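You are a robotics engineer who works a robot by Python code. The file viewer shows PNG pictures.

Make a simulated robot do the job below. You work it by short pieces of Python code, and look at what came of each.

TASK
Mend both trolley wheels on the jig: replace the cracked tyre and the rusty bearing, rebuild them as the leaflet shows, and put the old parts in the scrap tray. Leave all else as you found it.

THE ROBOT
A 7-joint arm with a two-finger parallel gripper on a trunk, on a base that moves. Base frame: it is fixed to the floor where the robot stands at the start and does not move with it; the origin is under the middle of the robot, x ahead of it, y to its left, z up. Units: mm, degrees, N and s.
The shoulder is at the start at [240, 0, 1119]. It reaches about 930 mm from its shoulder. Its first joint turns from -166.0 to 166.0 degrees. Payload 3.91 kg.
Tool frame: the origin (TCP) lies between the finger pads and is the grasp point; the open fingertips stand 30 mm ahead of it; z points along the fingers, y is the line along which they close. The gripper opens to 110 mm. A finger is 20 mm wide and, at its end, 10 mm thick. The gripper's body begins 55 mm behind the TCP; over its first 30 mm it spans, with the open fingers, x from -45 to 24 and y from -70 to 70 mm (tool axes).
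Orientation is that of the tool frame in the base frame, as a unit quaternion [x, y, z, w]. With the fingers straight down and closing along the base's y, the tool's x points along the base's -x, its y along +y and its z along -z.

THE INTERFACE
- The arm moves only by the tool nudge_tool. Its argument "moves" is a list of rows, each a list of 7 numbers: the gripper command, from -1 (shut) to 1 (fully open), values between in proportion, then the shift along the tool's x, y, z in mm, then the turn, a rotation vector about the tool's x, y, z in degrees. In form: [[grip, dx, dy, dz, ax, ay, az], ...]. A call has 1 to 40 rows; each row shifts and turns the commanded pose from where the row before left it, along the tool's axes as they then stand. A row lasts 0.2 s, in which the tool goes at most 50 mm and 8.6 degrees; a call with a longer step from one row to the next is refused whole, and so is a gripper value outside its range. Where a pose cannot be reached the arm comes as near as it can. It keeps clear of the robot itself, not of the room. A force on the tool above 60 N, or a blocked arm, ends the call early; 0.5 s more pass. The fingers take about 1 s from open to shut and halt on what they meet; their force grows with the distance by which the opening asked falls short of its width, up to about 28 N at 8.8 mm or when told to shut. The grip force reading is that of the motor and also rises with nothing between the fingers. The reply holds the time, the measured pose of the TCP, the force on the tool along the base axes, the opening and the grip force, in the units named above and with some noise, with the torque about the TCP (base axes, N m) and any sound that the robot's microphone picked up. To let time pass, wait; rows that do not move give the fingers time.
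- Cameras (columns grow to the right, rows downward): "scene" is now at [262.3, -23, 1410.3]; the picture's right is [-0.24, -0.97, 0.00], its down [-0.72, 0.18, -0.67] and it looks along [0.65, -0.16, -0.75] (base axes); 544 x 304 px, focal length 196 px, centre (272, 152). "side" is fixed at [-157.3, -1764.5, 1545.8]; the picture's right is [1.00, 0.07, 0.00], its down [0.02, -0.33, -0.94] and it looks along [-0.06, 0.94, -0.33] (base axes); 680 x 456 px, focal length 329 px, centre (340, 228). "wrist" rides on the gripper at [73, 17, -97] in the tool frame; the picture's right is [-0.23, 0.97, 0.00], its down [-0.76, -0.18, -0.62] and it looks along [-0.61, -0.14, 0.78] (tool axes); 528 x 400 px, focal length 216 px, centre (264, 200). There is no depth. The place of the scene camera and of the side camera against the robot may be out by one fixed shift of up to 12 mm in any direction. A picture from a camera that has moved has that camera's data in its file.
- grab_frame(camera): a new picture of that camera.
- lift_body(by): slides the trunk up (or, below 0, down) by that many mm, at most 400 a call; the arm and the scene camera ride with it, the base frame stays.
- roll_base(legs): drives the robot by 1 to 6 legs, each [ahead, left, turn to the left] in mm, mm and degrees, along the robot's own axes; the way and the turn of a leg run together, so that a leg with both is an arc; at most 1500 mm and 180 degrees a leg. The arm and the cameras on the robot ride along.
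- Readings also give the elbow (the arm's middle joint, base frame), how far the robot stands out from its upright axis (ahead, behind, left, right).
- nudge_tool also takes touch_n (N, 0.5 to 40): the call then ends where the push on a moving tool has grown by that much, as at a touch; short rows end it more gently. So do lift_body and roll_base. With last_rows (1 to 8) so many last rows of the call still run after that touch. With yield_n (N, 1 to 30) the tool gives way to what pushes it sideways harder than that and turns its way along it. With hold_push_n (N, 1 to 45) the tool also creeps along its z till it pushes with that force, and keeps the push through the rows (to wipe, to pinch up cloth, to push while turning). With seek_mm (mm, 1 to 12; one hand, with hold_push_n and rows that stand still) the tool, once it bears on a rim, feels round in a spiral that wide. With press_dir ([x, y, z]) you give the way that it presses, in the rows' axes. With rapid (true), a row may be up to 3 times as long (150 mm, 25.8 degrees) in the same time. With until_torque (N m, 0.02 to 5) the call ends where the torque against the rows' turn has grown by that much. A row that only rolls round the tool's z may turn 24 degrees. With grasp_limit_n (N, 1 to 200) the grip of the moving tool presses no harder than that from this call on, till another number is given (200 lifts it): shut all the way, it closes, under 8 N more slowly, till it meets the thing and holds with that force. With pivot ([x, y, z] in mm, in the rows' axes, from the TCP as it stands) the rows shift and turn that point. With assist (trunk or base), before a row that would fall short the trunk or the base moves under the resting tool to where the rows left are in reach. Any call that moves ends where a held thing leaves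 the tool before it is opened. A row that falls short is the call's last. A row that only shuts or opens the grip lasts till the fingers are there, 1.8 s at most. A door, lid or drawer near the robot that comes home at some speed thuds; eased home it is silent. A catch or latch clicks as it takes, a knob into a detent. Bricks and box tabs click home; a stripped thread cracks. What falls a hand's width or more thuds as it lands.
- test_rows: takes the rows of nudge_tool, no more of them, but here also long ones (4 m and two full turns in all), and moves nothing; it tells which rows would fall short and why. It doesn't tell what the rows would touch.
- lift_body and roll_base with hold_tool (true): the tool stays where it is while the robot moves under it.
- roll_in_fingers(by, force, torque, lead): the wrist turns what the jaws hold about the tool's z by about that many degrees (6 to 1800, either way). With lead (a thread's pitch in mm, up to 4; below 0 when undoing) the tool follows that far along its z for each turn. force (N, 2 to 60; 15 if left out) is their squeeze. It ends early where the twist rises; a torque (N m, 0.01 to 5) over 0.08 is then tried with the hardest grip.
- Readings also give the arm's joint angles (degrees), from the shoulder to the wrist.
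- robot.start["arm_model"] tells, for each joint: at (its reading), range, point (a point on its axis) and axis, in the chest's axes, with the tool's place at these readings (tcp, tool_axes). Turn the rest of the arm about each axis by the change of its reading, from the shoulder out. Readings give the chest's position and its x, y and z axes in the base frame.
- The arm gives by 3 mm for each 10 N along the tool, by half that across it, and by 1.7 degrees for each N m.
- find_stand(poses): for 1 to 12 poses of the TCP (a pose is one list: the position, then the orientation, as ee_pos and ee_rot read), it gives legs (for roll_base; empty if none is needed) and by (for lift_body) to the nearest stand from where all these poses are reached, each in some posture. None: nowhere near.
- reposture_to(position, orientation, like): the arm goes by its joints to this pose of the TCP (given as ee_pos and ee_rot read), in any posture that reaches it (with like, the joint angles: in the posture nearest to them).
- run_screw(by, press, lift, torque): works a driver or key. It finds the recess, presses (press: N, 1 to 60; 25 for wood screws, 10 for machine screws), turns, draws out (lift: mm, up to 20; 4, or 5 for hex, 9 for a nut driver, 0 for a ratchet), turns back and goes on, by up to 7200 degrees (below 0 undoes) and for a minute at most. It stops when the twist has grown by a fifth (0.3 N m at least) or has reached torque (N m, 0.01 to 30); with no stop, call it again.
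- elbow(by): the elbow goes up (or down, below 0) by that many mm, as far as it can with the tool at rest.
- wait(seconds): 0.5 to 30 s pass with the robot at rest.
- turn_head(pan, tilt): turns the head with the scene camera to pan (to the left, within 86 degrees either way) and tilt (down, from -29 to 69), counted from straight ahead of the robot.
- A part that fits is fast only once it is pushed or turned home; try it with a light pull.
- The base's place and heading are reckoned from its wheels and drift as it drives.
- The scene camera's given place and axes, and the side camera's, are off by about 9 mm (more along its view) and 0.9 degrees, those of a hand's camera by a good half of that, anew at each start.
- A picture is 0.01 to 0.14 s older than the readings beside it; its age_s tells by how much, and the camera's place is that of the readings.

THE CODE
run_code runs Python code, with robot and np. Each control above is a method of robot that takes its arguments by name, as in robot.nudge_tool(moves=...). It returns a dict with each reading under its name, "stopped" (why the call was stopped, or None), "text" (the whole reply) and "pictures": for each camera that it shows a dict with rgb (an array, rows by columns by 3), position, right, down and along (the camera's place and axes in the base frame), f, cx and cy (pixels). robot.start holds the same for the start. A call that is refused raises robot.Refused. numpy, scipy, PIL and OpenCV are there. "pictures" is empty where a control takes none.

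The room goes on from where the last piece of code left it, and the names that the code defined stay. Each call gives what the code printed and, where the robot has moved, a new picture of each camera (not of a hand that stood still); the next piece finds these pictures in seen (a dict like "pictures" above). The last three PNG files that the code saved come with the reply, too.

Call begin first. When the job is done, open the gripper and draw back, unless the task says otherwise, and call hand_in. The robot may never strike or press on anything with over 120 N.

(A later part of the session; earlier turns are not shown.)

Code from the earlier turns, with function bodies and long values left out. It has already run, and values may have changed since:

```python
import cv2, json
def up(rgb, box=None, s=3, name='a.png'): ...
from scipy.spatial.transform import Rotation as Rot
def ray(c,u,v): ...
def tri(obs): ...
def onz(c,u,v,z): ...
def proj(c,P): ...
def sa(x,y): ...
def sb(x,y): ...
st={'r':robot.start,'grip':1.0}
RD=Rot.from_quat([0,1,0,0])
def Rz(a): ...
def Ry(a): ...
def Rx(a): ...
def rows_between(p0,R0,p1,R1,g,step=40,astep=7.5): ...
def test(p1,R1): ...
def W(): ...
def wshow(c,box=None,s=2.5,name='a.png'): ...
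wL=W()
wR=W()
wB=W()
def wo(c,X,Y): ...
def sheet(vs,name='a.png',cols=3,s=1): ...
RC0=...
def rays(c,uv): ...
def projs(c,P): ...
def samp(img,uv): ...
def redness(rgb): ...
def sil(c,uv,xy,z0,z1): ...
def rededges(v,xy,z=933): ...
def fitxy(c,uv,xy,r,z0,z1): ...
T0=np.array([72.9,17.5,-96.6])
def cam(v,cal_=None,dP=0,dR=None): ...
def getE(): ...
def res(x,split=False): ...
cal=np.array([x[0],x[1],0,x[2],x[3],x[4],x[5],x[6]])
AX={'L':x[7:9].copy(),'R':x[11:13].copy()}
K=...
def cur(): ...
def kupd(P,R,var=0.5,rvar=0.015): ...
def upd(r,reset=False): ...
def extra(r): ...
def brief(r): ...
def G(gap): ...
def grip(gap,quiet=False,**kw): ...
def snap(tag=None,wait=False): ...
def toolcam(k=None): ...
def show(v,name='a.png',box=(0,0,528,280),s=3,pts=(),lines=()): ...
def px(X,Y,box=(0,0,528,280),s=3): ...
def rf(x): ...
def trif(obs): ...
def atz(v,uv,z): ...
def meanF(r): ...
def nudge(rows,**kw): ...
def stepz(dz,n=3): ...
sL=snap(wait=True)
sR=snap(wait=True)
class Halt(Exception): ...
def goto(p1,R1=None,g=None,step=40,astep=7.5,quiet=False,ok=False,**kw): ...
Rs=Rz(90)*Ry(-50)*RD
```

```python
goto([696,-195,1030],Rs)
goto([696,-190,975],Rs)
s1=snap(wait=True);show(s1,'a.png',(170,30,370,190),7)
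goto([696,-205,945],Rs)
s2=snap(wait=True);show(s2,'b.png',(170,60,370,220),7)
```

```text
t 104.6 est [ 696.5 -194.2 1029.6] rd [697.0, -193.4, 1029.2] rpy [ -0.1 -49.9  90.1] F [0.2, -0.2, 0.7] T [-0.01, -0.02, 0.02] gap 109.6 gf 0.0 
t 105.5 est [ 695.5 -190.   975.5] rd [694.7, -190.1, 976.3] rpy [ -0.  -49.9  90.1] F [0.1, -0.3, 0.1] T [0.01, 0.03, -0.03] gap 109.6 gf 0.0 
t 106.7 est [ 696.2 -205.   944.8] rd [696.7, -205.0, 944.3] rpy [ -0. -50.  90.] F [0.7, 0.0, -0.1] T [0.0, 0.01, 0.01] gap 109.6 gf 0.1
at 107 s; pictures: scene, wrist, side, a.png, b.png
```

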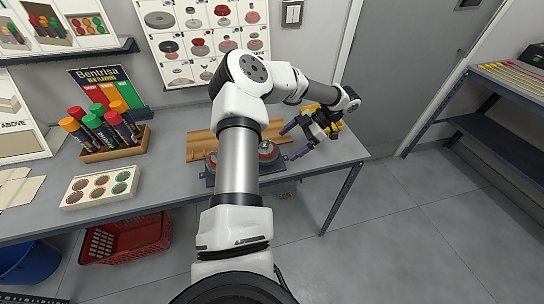

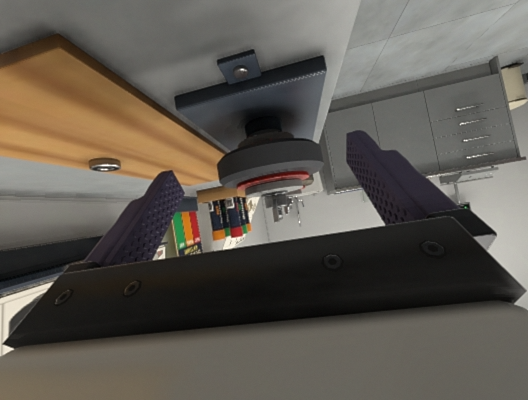

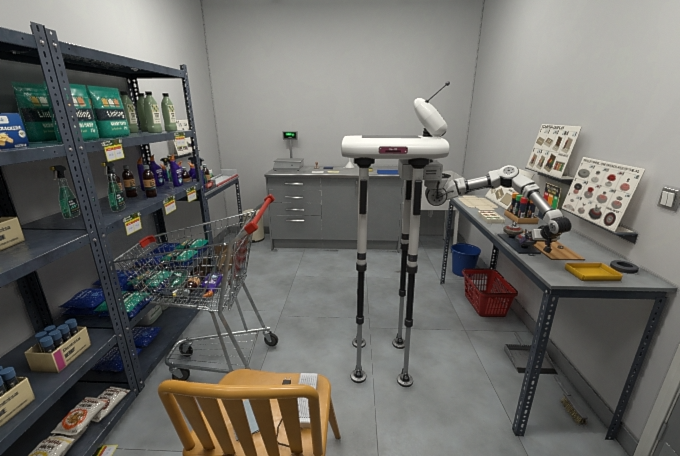

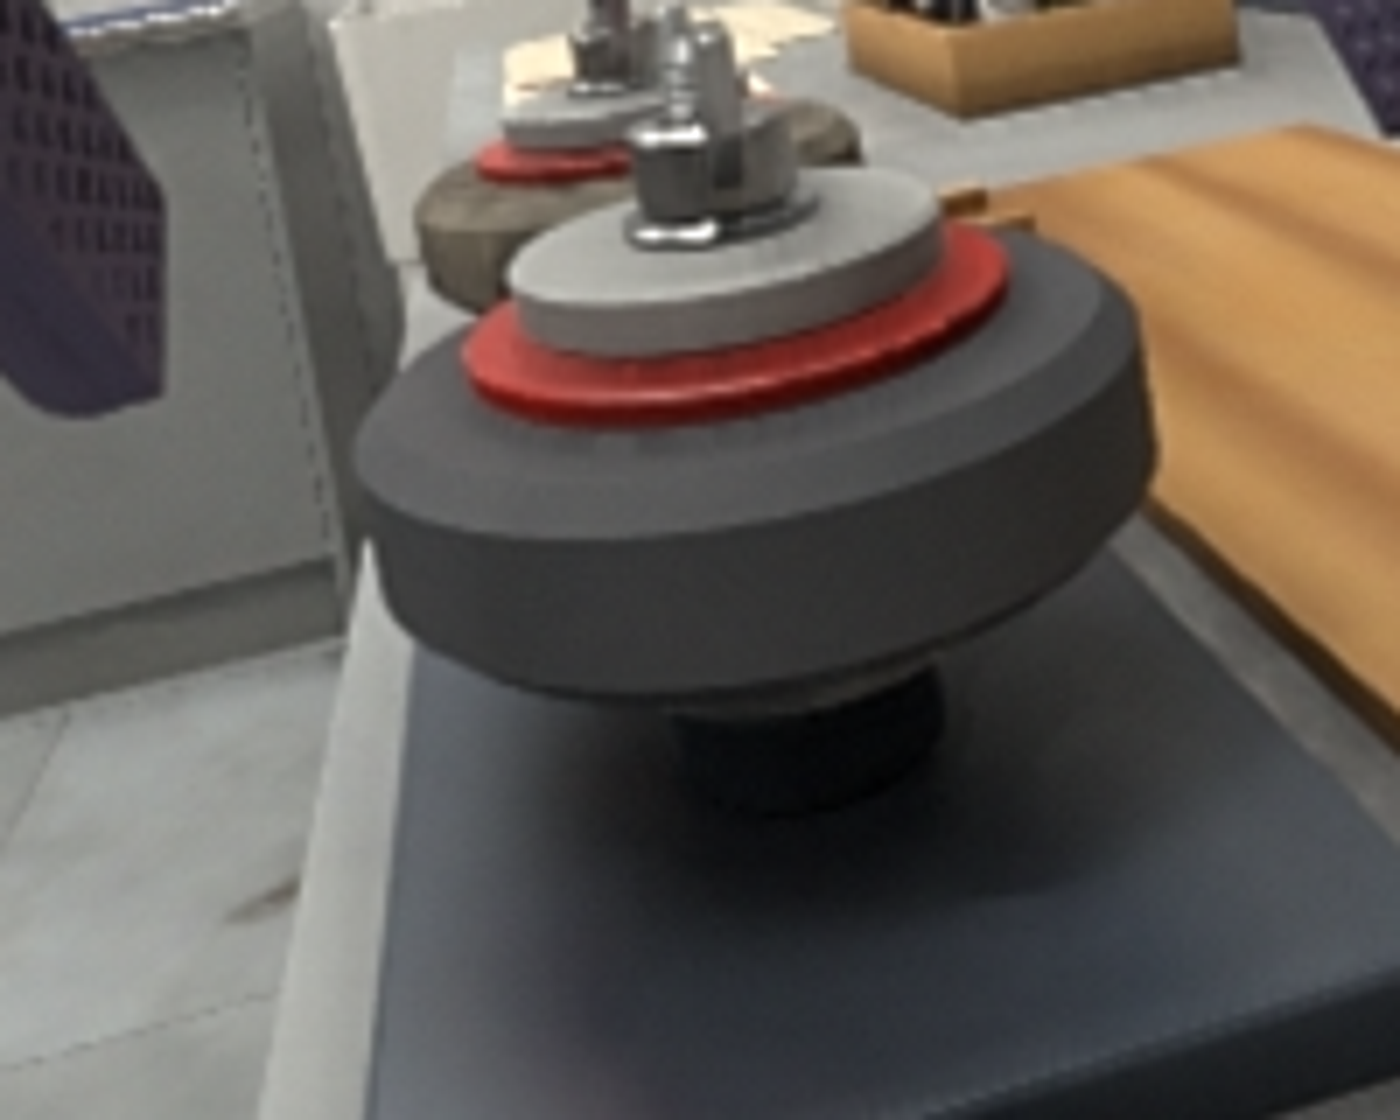

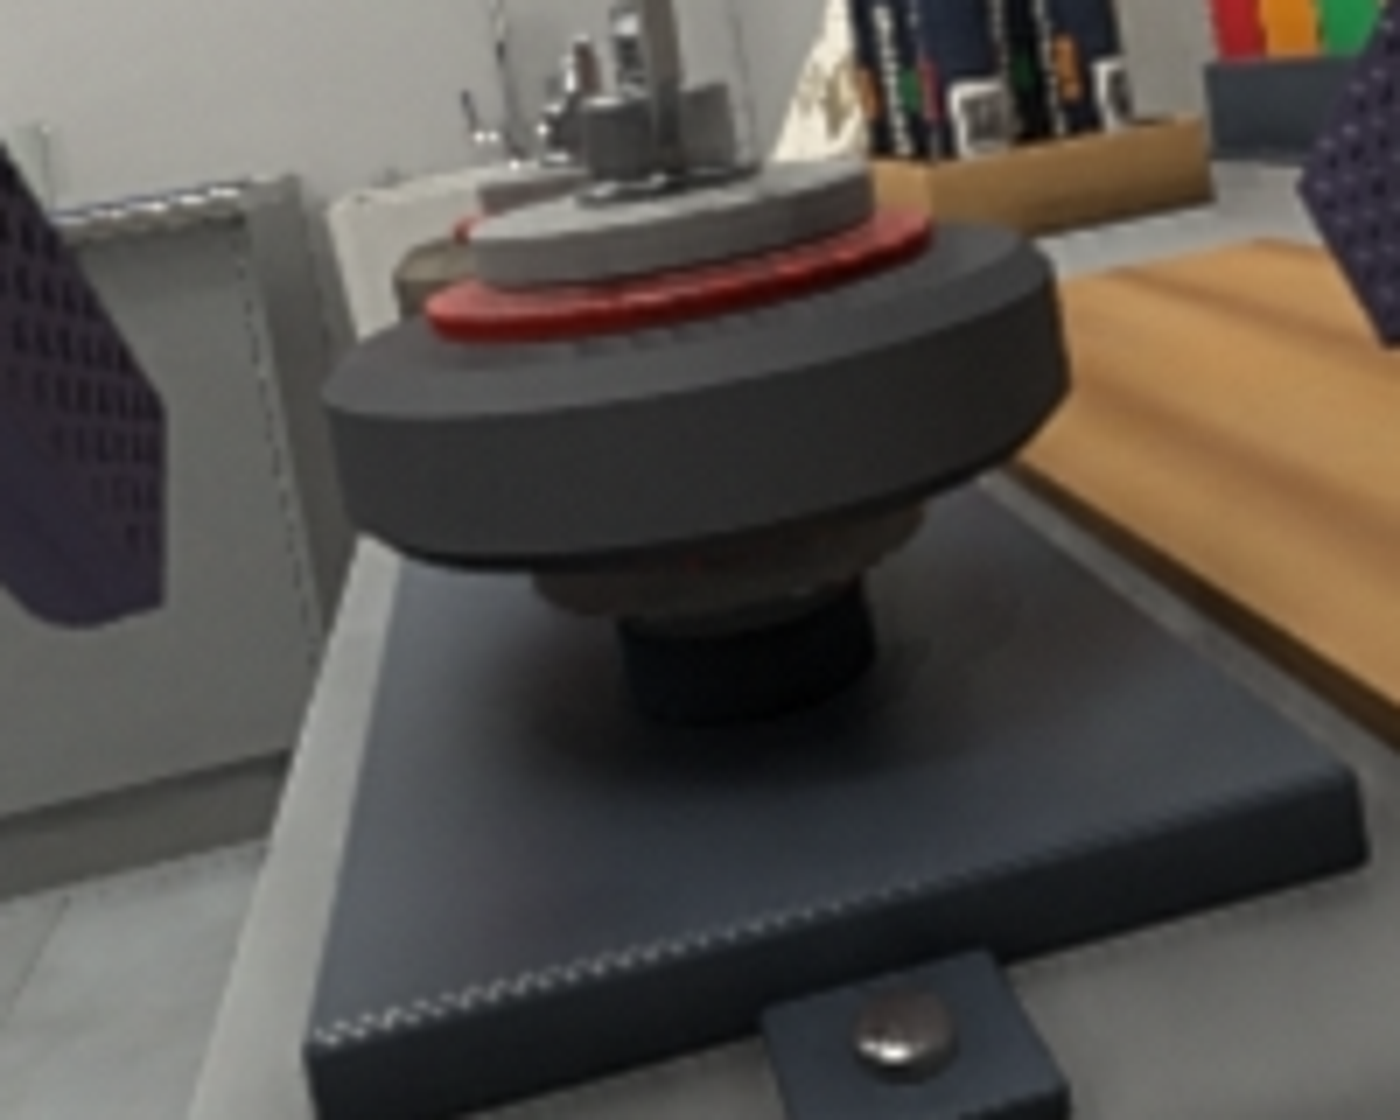

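```python
goto([696,-200,1030],Rs);goto([694,-200,1050],Rz(90)*RD)
def circ(xy,r,z,n=90):
    a=np.linspace(0,2*np.pi,n,endpoint=False);return np.stack([xy[0]+r*np.cos(a),xy[1]+r*np.sin(a),z+0*a],1)
def nearz(v,uv,xy,r):
    "height at which the pixel's ray first meets the cylinder of radius r"
    c=cam(v);d=rays(c,np.array([uv],float))[0];o=c['position'];a=d[:2]@d[:2];q=o[:2]-xy;b=q@d[:2];cc=q@q-r*r
    t=(-b-np.sqrt(max(b*b-a*cc,0)))/a;return round(float(o[2]+t*d[2]),1)
for dz in (0,2.7):
    cal[2]=dz;print('dz',dz)
    B1=(170,30,370,190);B2=(170,60,370,220);B3=(150,80,400,260)
    print(' s2 guard top/bot',[nearz(s2,px(690,y,B2,7),AX['R'],28) for y in (226,263)],'flange',[nearz(s2,px(700,y,B2,7),AX['R'],35) for y in (284,312)],'tyre',[nearz(s2,px(720,y,B2,7),AX['R'],50) for y in (385,530)])
    print(' s1 guard top/bot',[nearz(s1,px(730,y,B1,7),AX['R'],28) for y in (294,346)],'flange',[nearz(s1,px(740,y,B1,7),AX['R'],35) for y in (385,417)],'tyre',[nearz(s1,px(760,y,B1,7),AX['R'],50) for y in (528,685)])
    print(' sL guard top/bot',[nearz(sL,px(770,y,B3,6),AX['L'],28) for y in (918,953)],'flange',[nearz(sL,px(770,y,B3,6),AX['L'],35) for y in (1003,1018)],'boss top, bot',[nearz(sL,px(760,y,B3,6),AX['L'],10) for y in (757,812)],'washer',[nearz(sL,px(762,y,B3,6),AX['L'],12) for y in (825,840)],'axle',nearz(sL,px(743,662,B3,6),AX['L'],0),'wing',nearz(sL,px(615,675,B3,6),np.array([691,51.]),0))
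cal[2]=0
for v in (wL,wR,wB):
    Rt=Rot.from_matrix(np.array([v['right'],v['down'],v['along']]).T)*RC0.inv();v['Rt']=Rt;v['Pt']=np.array(v['position'])-Rt.apply(T0)
for n,o in [('bearing',[(wL,967,164),(wR,719,205),(wB,932,502)]),('boardFR',[(wL,1314,296),(wR,1055,352),(wB,1383,736)]),('boardBL',[(wL,487,210),(wR,204,257),(wB,315,568)]),('boardFL',[(wL,472,499),(wR,78,586)]),('rest2 near',[(wL,629,443),(wR,257,524)]),('rest2 far',[(wL,623,370),(wR,278,439)])]:
    print(n,trif([(v,px(X,Y)) for v,X,Y in o]))
show(s2,'a.png',(170,60,370,240),6,lines=[projs(cam(s2),circ(AX['R'],r,z,60)) for r,z in [(35,931.5),(35,933.2),(28,939.8),(28,935),(50,926),(50,910),(4,963)]])
```

```text
t 108.2 est [ 696.2 -200.3 1030. ] rd [696.5, -200.8, 1030.0] rpy [ -0.1 -50.   90. ] F [-0.1, 0.0, -0.2] T [0.04, -0.01, 0.01] gap 109.6 gf 0.0 
t 110.0 est [ 693.9 -200.2 1049.7] rd [693.8, -200.6, 1049.3] rpy [ 0.  -0.  89.8] F [0.0, -0.1, 0.2] T [0.0, 0.0, -0.03] gap 109.6 gf 0.0 
dz 0
 s2 guard top/bot [938.6, 934.2] flange [932.5, 929.2] tyre [923.5, 908.1]
 s1 guard top/bot [939.4, 933.6] flange [931.5, 928.1] tyre [922.4, 906.9]
 sL guard top/bot [939.4, 933.3] flange [931.0, 928.4] boss top, bot [953.9, 944.1] washer [943.2, 940.4] axle 964.9 wing 967.1
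dz 2.7
 s2 guard top/bot [937.1, 932.7] flange [931.0, 927.8] tyre [922.2, 907.0]
 s1 guard top/bot [938.3, 932.5] flange [930.5, 927.1] tyre [921.6, 906.3]
 sL guard top/bot [938.5, 932.4] flange [930.2, 927.6] boss top, bot [952.7, 943.0] washer [942.1, 939.4] axle 963.5 wing 965.8
bearing (array([ 883.72, -100.1 ,  875.8 ]), [0.6, 0.9, 0.4])
boardFR (array([ 767.8 , -238.01,  867.41]), [1.0, 1.0, 0.6])
boardBL (array([918.89, 166.57, 864.09]), [0.7, 0.2, 0.6])
boardFL (array([759.26, 161.77, 865.49]), [0.4, 0.4])
rest2 near (array([765.38,  97.13, 872.85]), [0.3, 0.3])
rest2 far (array([799.32,  97.36, 873.38]), [0.5, 0.5])
at 110 s; pictures: scene, wrist, side, a.png
```

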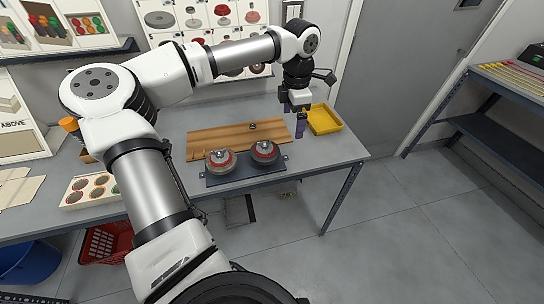

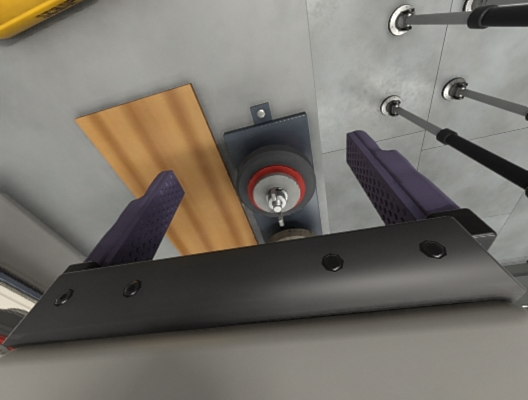

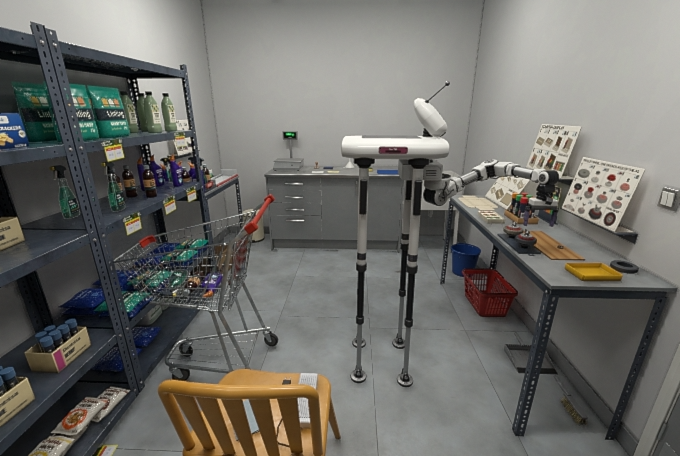

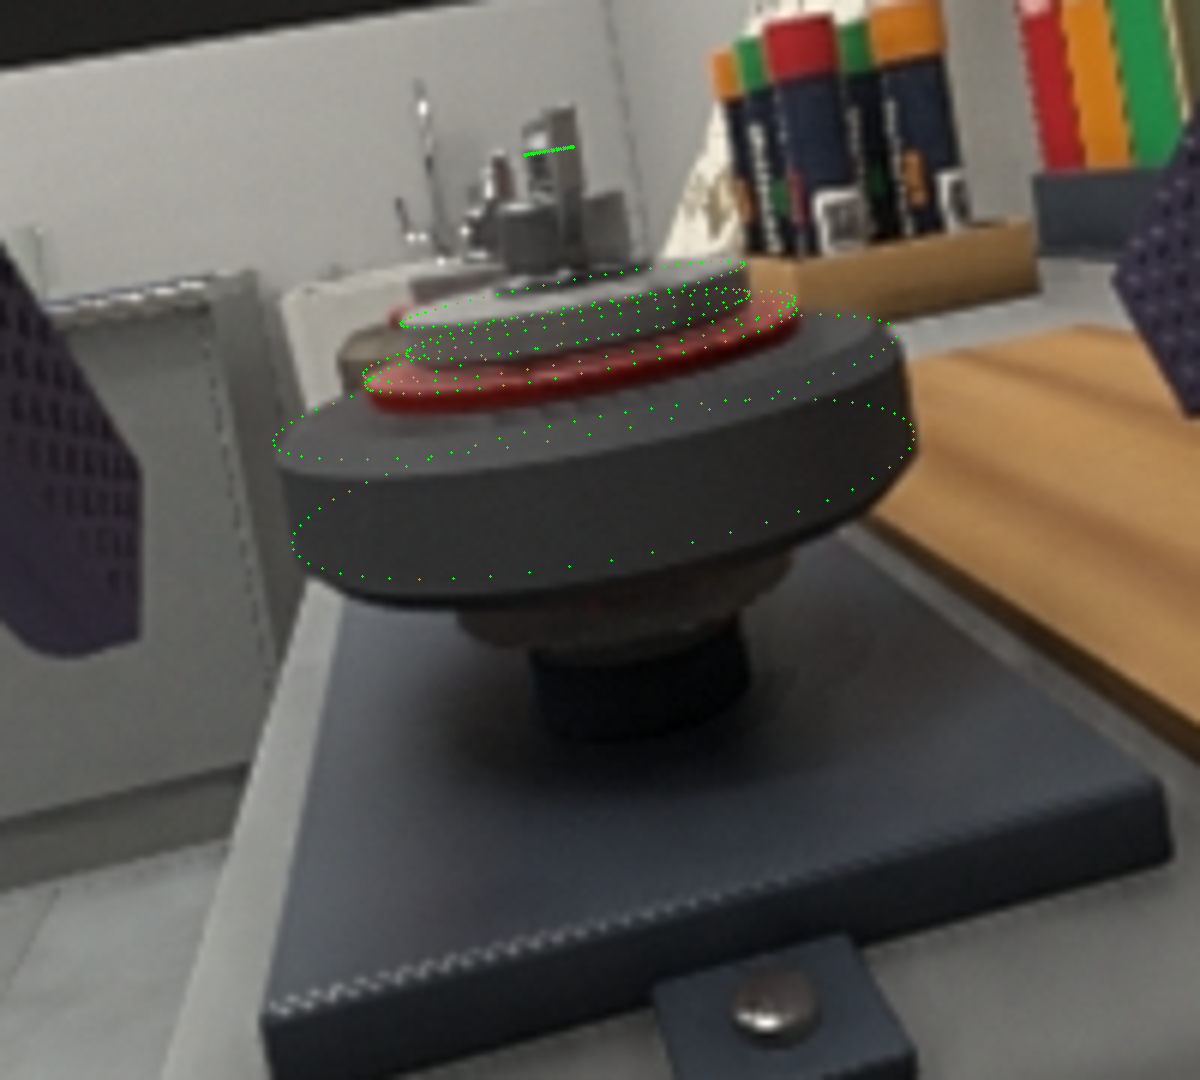

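```python
def RY(a): return Rz(a)*RD
def yaw(): 
    a=(K['R']*RD.inv()).as_euler('xyz',degrees=True)[2]
    return a if a>-70 else a+360
def touchdown(zmin,n=3,step=1.5):
    P=K['P'].copy();P[2]=zmin
    r=goto(P,step=step,touch_n=n,quiet=True);return r
def contactz(zstart,maxd=5,lim=4.5,dz=0.6):
    P=K['P'].copy();P[2]=zstart;goto(P,step=4,quiet=True)
    L=[]
    while K['P'][2]>zstart-maxd:
        F=stepz(-dz);L.append((K['P'][2],F[2]))
        if F[2]>lim:break
    print([(round(a,1),round(b,1)) for a,b in L])
    return L[-1][0]+L[-1][1]/2.4
goto([*AX['L'],1020],RY(91.4),g=G(34))
v=snap(wait=True);show(v,'a.png',(170,70,370,230),6,lines=[projs(cam(v),circ(AX['L'],r,z,60)) for r,z in [(35,931.5),(28,939.5),(4,964)]])
goto([*AX['L'],980],step=10)
print(contactz(973,8))
v=snap();show(v,'b.png',(170,70,370,230),6,lines=[projs(cam(v),circ(AX['L'],r,z,60)) for r,z in [(35,931.5),(28,939.5),(4,964)]])
goto([*AX['L'],1010],step=10)
```

```text
t 111.7 est [ 691.    31.8 1020.9] rd [691.0, 31.9, 1021.5] rpy [-0.1  0.2 91.3] F [0.2, 0.2, -0.9] T [0.02, -0.01, 0.01] gap 34.0 gf 0.1 
t 113.6 est [691.2  31.  980.4] rd [691.5, 29.9, 981.1] rpy [-0.2  0.2 91.3] F [-0.5, 0.4, -0.4] T [0.01, -0.02, -0.01] gap 34.0 gf 0.1 
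[(np.float64(972.4), np.float64(0.2)), (np.float64(971.8), np.float64(-0.2)), (np.float64(971.0), np.float64(-0.2)), (np.float64(970.4), np.float64(0.2)), (np.float64(970.0), np.float64(0.2)), (np.float64(969.4), np.float64(2.1)), (np.float64(968.8), np.float64(2.3)), (np.float64(968.2), np.float64(5.0))]
970.2915734351546
t 123.0 est [ 690.9   31.6 1009.8] rd [690.2, 31.6, 1009.0] rpy [-0.2  0.2 91.3] F [-0.7, 0.0, 0.1] T [0.0, -0.02, -0.03] gap 34.0 gf 0.0
at 123 s; pictures: scene, wrist, side, a.png, b.png
```

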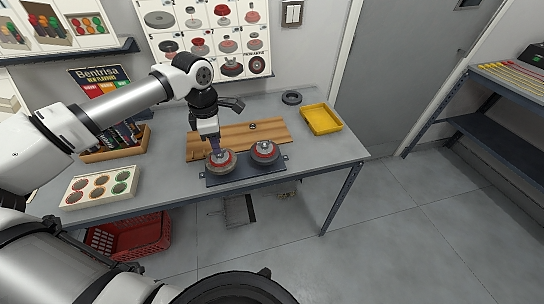

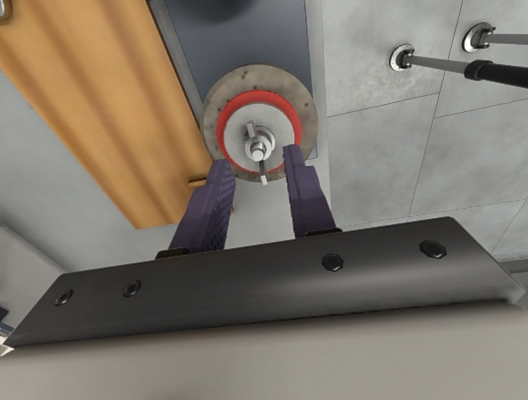

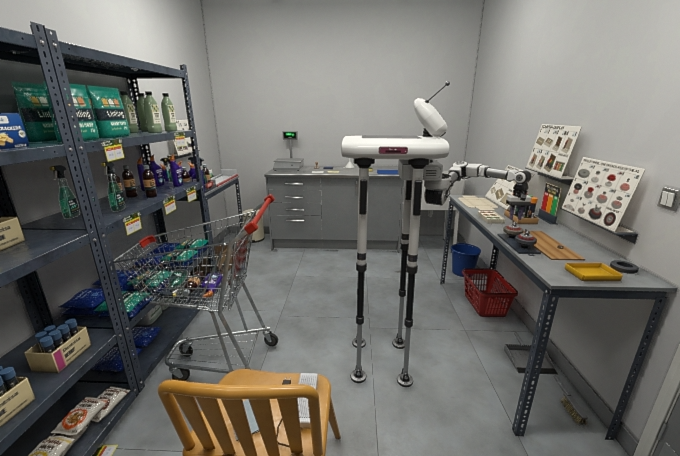

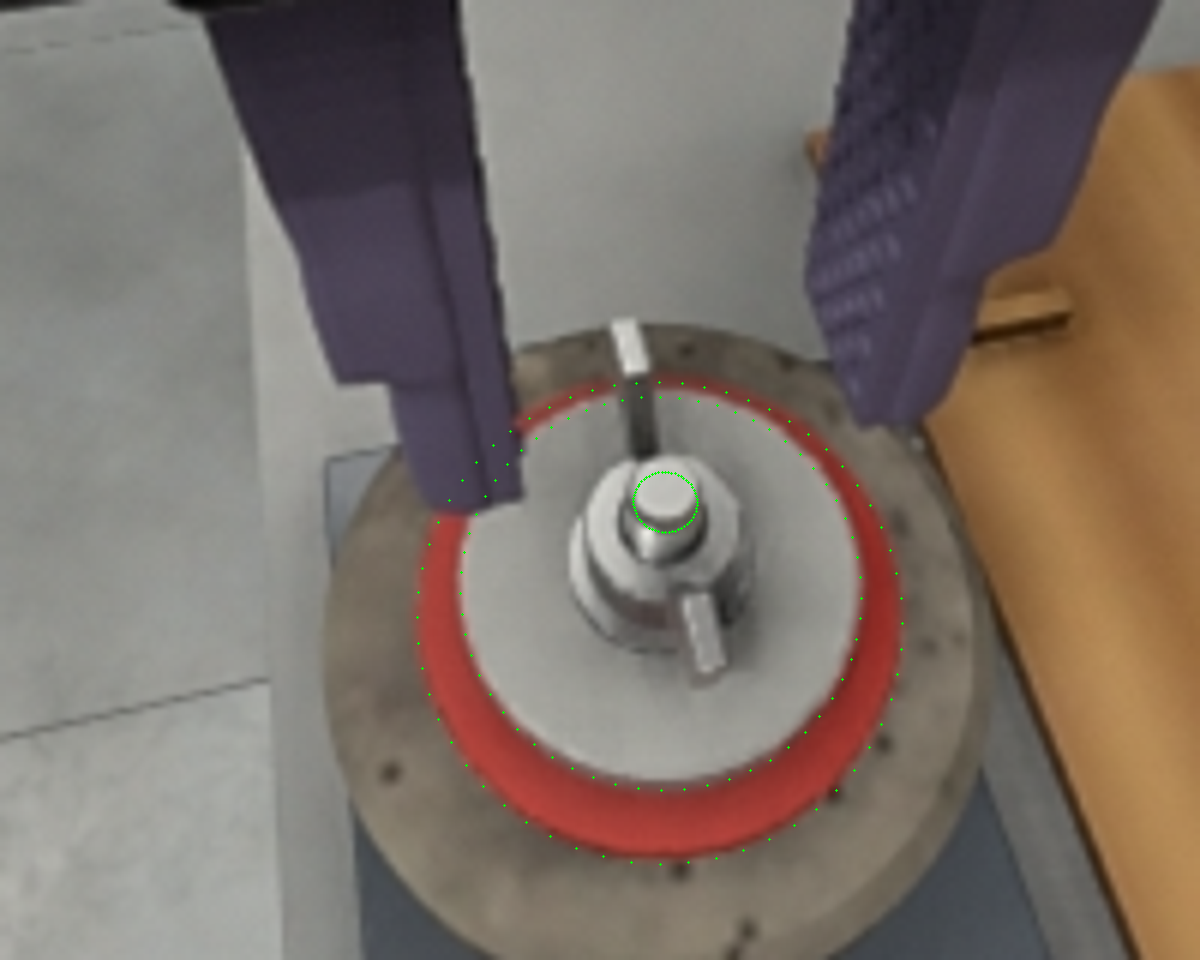

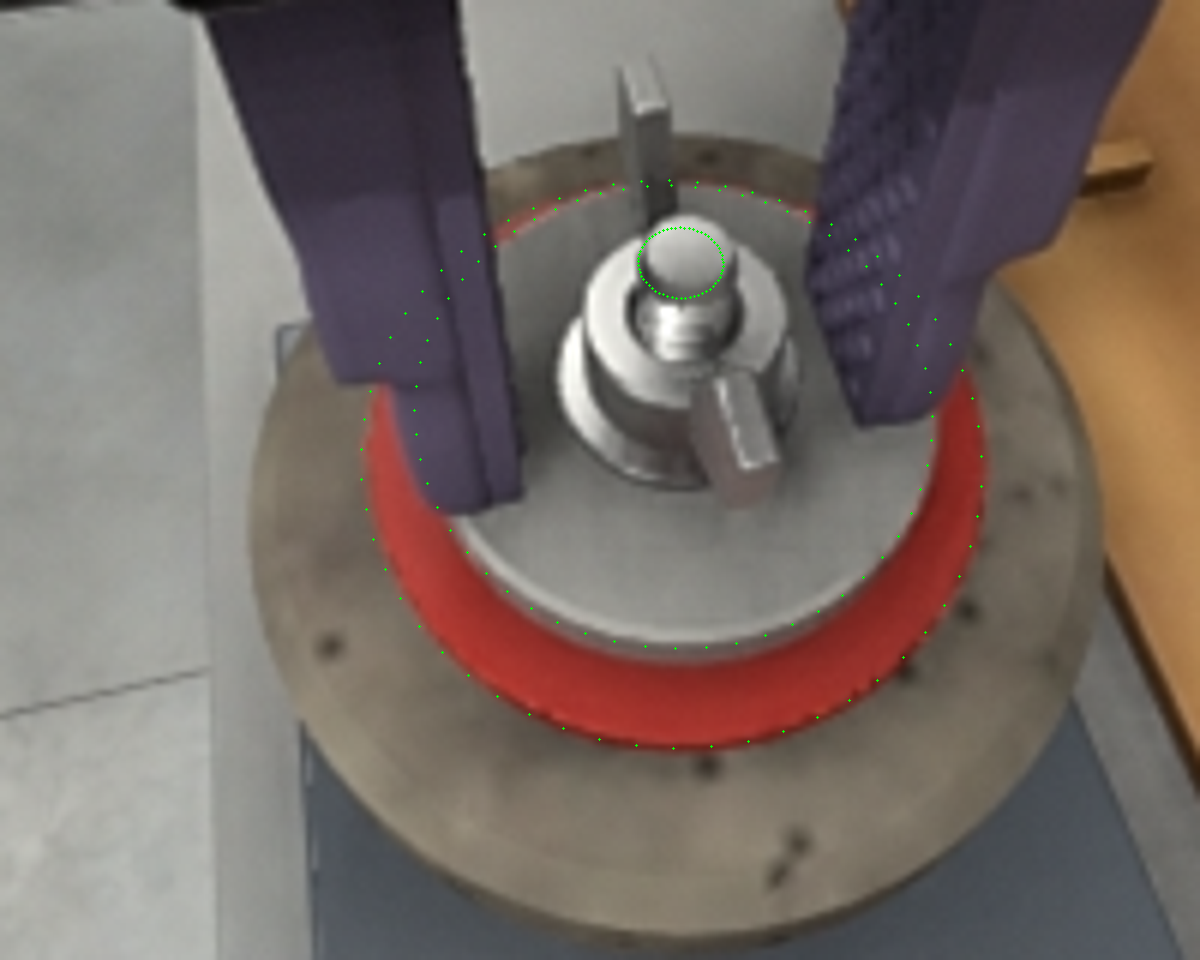

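```python
ZG=970.1
goto([*AX['L'],1010],RY(1.4),g=G(70))
v=snap(wait=True);o,n=rededges(v,AX['L']);print(fitxy(cam(v),o,AX['L'],35,931.5,933.2).round(2),len(o))
goto([*AX['L'],977],step=10)
r=grip(0)
v=snap();show(v,'a.png',(170,70,370,230),6)
def meanFT(n=3):
    r=nudge([[st['grip'],0,0,0,0,0,0]]*n);return meanF(r),np.array(r['ft_torque'])
print(meanFT())
for i in range(8):
    r=nudge([[-1,0,0,-1.5*3/360,0,0,-3]]);print(round(yaw(),1),r['contact_force'],r['ft_torque'],r['finger_gap'],extra(r))
v=snap();show(v,'b.png',(170,70,370,230),6)
```

```text
t 125.8 est [ 691.2   31.7 1009.6] rd [691.5, 31.9, 1009.0] rpy [-0.1  0.1  1.5] F [0.1, 0.3, 0.8] T [0.02, 0.01, 0.02] gap 70.0 gf 0.1 
[691.86  31.55  35.02] 72
t 127.4 est [690.7  31.6 976.4] rd [689.8, 31.8, 975.0] rpy [0.  0.2 1.7] F [0.4, -0.6, -0.2] T [0.0, 0.0, 0.0] gap 70.0 gf 0.0 
t 128.8 est [690.6  31.6 976.3] rd [690.4, 31.6, 976.0] rpy [0.1 0.2 1.7] F [0.0, 0.2, 0.5] T [-0.05, 0.01, 0.0] gap 46.5 gf 28.0 mean force: [0.0, 0.12, 0.29]
(array([ 0.3 ,  0.07, -0.12]), array([-0.01, -0.02,  0.01]))
4.7 [0.8, 0.4, 1.2] [-0.04, 0.02, -0.31] 46.5 
7.7 [0.2, -0.9, -0.1] [0.05, -0.02, -0.28] 46.5 
10.7 [0.3, 0.9, 0.6] [0.02, 0.01, -0.25] 46.5 
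13.7 [-0.4, -0.1, -0.1] [-0.01, 0.03, -0.23] 46.5 
16.7 [1.1, 0.7, -0.1] [-0.02, -0.01, -0.2] 46.5 
19.7 [3.2, -0.8, 0.0] [0.04, -0.02, -0.17] 46.5 
22.7 [0.8, 0.2, -0.3] [0.0, -0.05, -0.17] 46.5 
25.7 [0.0, 0.0, 0.7] [0.01, 0.0, -0.11] 46.5
at 133 s; pictures: scene, wrist, side, a.png, b.png
```

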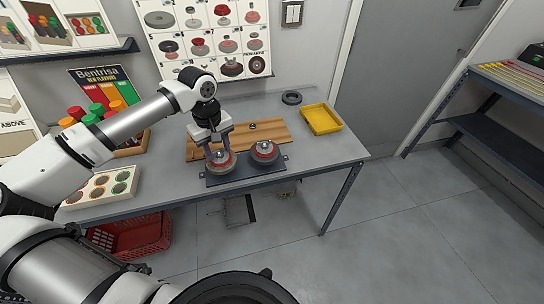

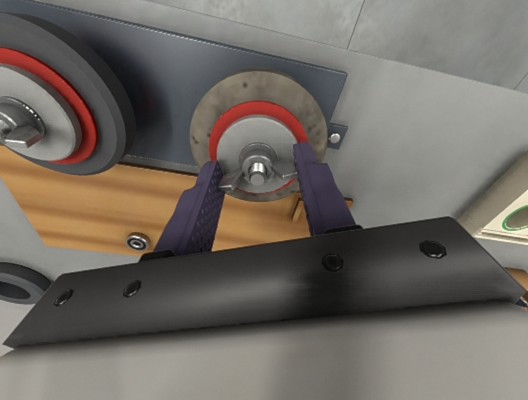

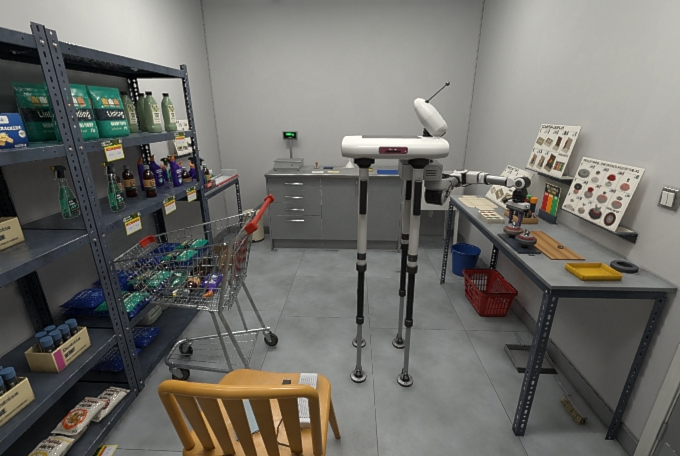

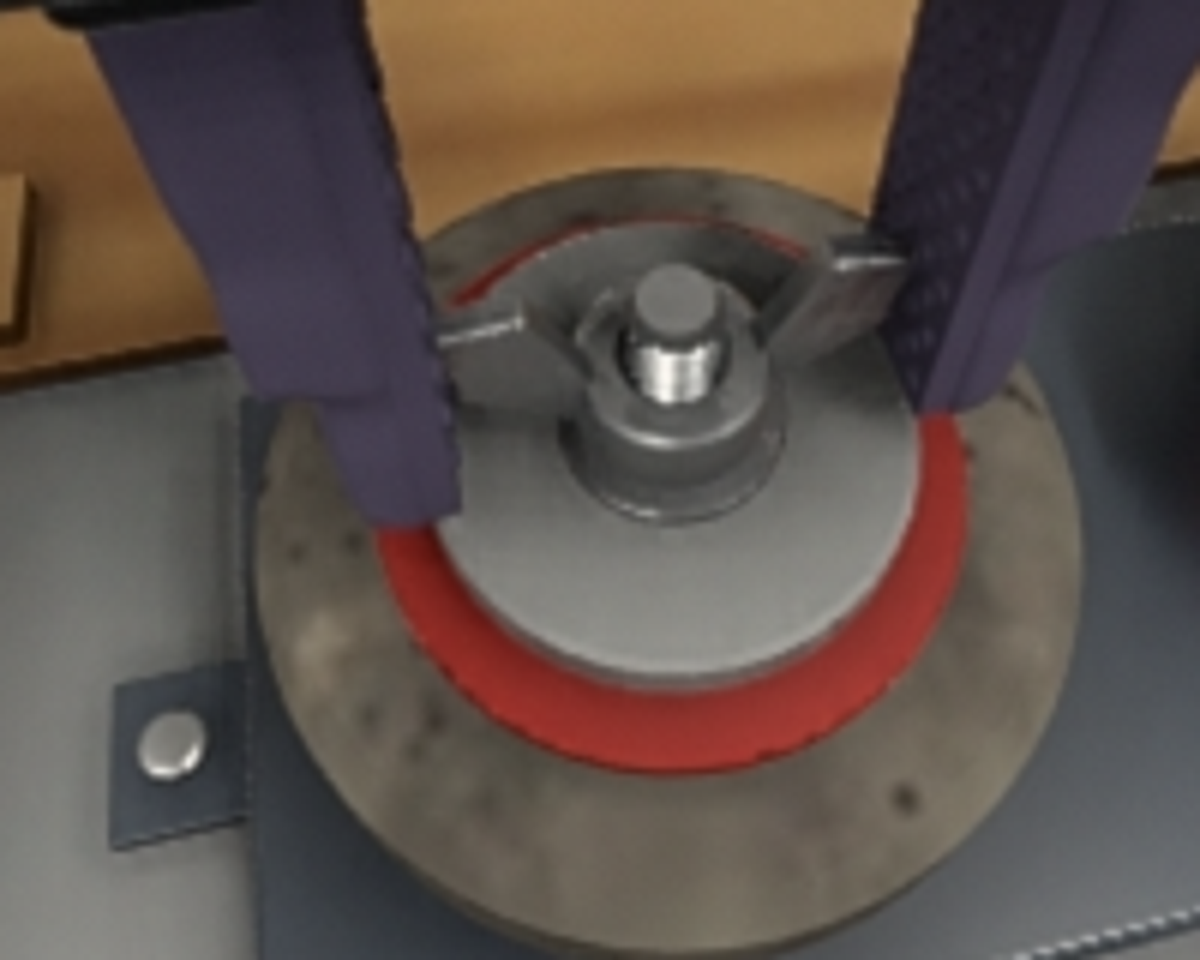

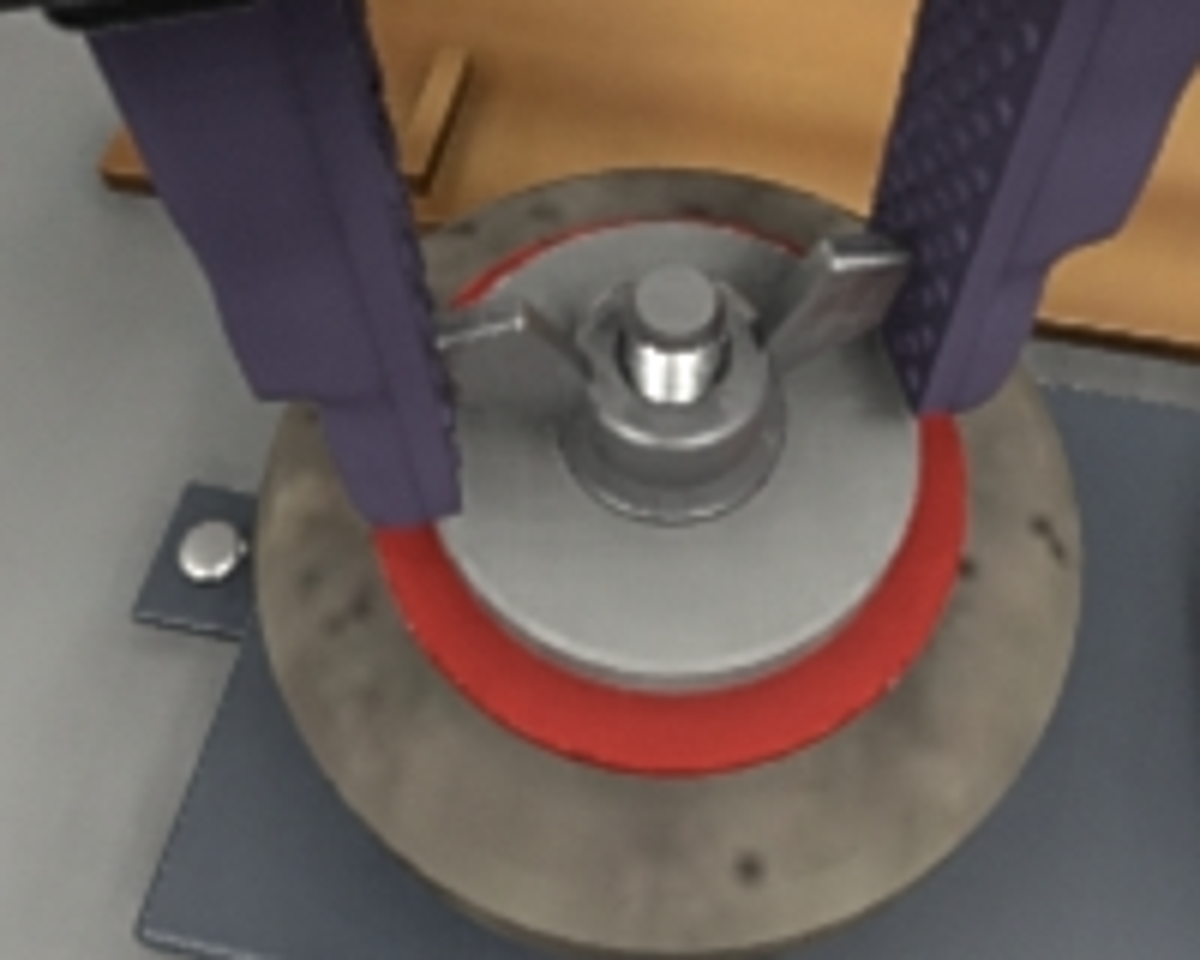

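```python
def turn_to(y1,lead=1.5,step=15,**kw):
    d=y1-yaw();n=int(np.ceil(abs(d)/step))
    r=nudge([[st['grip'],0,0,-lead*d/n/360,0,0,-d/n]]*n,**kw)
    if 'out of reach' in r['text'] or (r['stopped'] and 'until_torque' not in kw): brief(r);raise Halt(extra(r))
    return r
def pulltest(d=2.0):
    F0,_=meanFT();F=stepz(d);F2=stepz(-d,2);return F0.round(1),round(F[2],1)
turns={'L':0}
def undo_stroke(w,first=False):
    if not first:
        grip(64,quiet=True);turn_to(1.4,lead=0,step=22)
        goto([*AX[w],K['P'][2]],RY(1.4),quiet=True)
        grip(0,quiet=True)
    gp=st['r']['finger_gap']
    r=turn_to(181.4);turns[w]+=0.5
    F0,Fp=pulltest()
    print(turns[w],'z',K['P'].round(1),'gap',gp,r['finger_gap'],'T',r['ft_torque'],'F',F0,'pull',Fp,extra(r))
    return Fp
undo_stroke('L',True)
for i in range(2):
    if undo_stroke('L')>-2:break
v=snap();show(v,'a.png',(170,70,370,230),6)
```

```text
0.5 z [691.2  31.4 977.3] gap 46.5 46.5 T [-0.01, 0.02, -0.02] F [ 3.6 -1.3  0.2] pull -4.4 
1.0 z [690.9  31.5 979. ] gap 46.4 46.4 T [0.05, 0.0, -0.04] F [ 0.1 -0.4  0.5] pull -4.9 
1.5 z [691.   30.7 979.8] gap 46.3 46.3 T [-0.04, -0.03, -0.02] F [-3.3  2.2  0.2] pull -4.6
at 159 s; pictures: scene, wrist, side, a.png
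```

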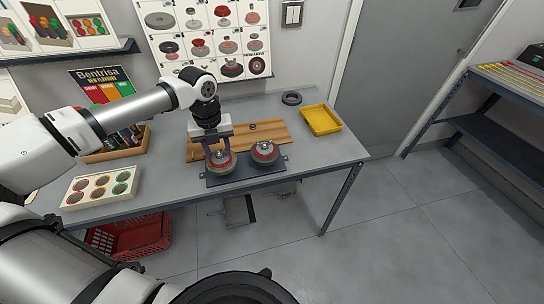

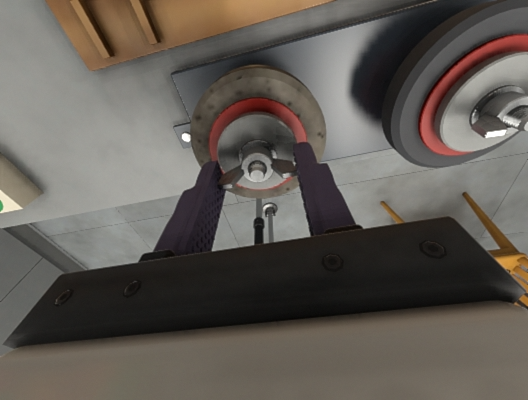

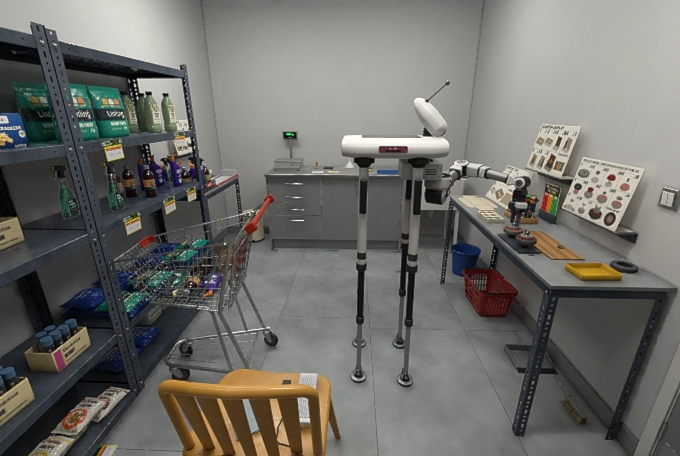

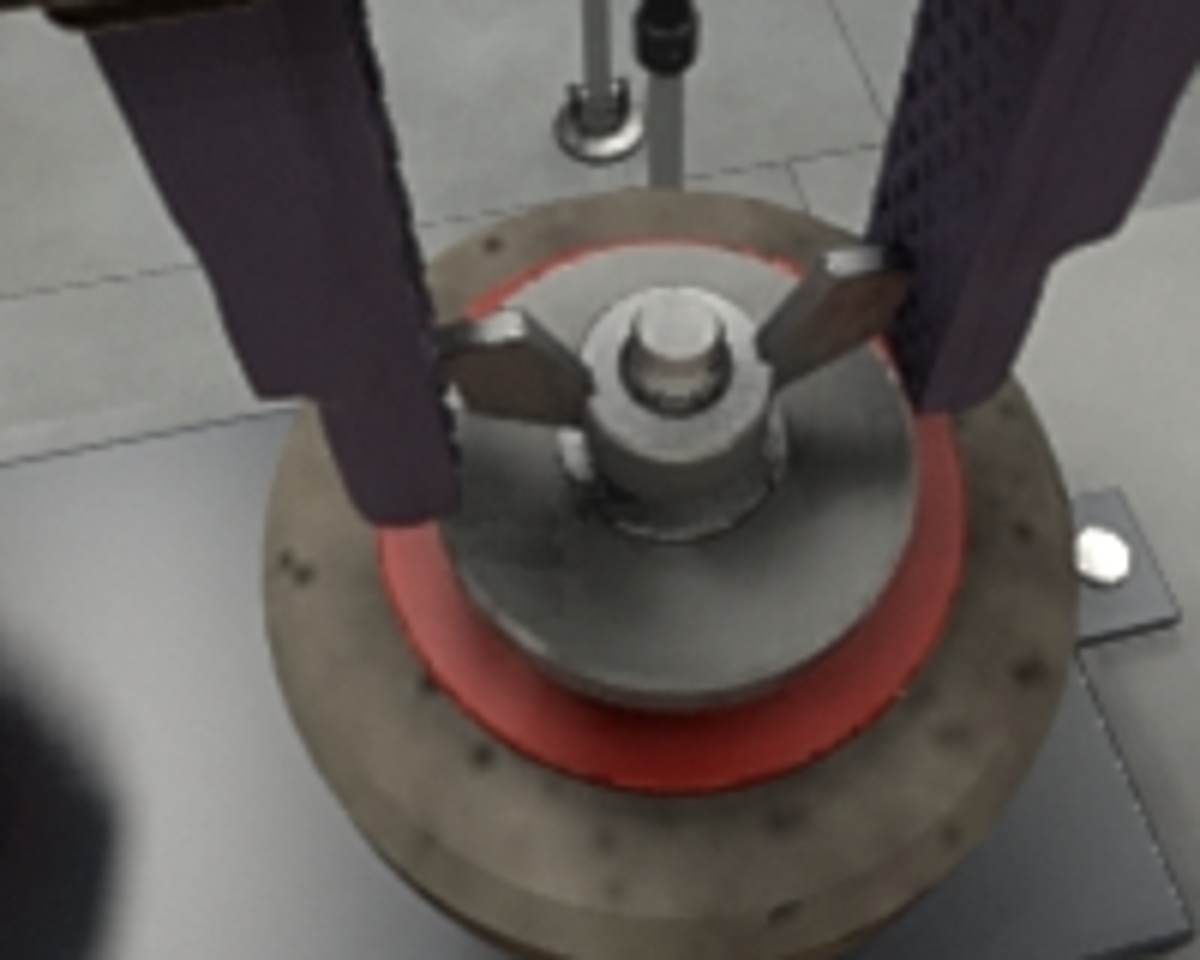

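```python
_kupd=kupd
def kupd(P,R,var=0.5,rvar=0.015):
    if not K.get('freeze'):_kupd(P,R,var,rvar)
def undo_stroke(w,first=False,z0=976.5):
    if not first:
        grip(64,quiet=True);K['freeze']=False;turn_to(1.4,lead=0,step=22)
        goto([*AX[w],z0+1.5*turns[w]],RY(1.4),quiet=True)
        grip(0,quiet=True)
    K['freeze']=True
    gp=st['r']['finger_gap']
    r=turn_to(181.4);turns[w]+=0.5
    F0,Fp=pulltest()
    print(turns[w],'z',K['P'].round(1),'gap',gp,r['finger_gap'],'T',r['ft_torque'],'F',F0,'pull',Fp,extra(r))
    return Fp
for i in range(8):
    if undo_stroke('L')>-2:break
v=snap();show(v,'a.png',(170,70,370,230),6)
```

```text
2.0 z [691.5  31.6 980.1] gap 46.5 46.5 T [-0.02, -0.02, -0.02] F [ 0.9  3.1 -1.9] pull -6.0 
2.5 z [691.3  31.4 980.2] gap 46.7 46.7 T [-0.09, -0.01, -0.01] F [-0.3  0.1 -2.4] pull -5.4 
3.0 z [690.9  31.6 981.2] gap 46.7 46.7 T [0.01, 0.03, 0.02] F [ 0.6 -0.2  0.4] pull -5.2 
3.5 z [690.9  31.5 981.8] gap 46.5 46.5 T [-0.08, -0.01, -0.02] F [-0.1  0.3 -2.8] pull -8.1 
4.0 z [691.1  31.9 982.7] gap 46.6 46.6 T [-0.14, -0.01, -0.03] F [-3.6 -1.6  0.4] pull -4.0 
4.5 z [690.8  31.7 983. ] gap 46.8 46.8 T [0.02, 0.03, 0.0] F [0.  0.1 0.1] pull 0.1
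at 220 s; pictures: scene, wrist, side, a.png
```

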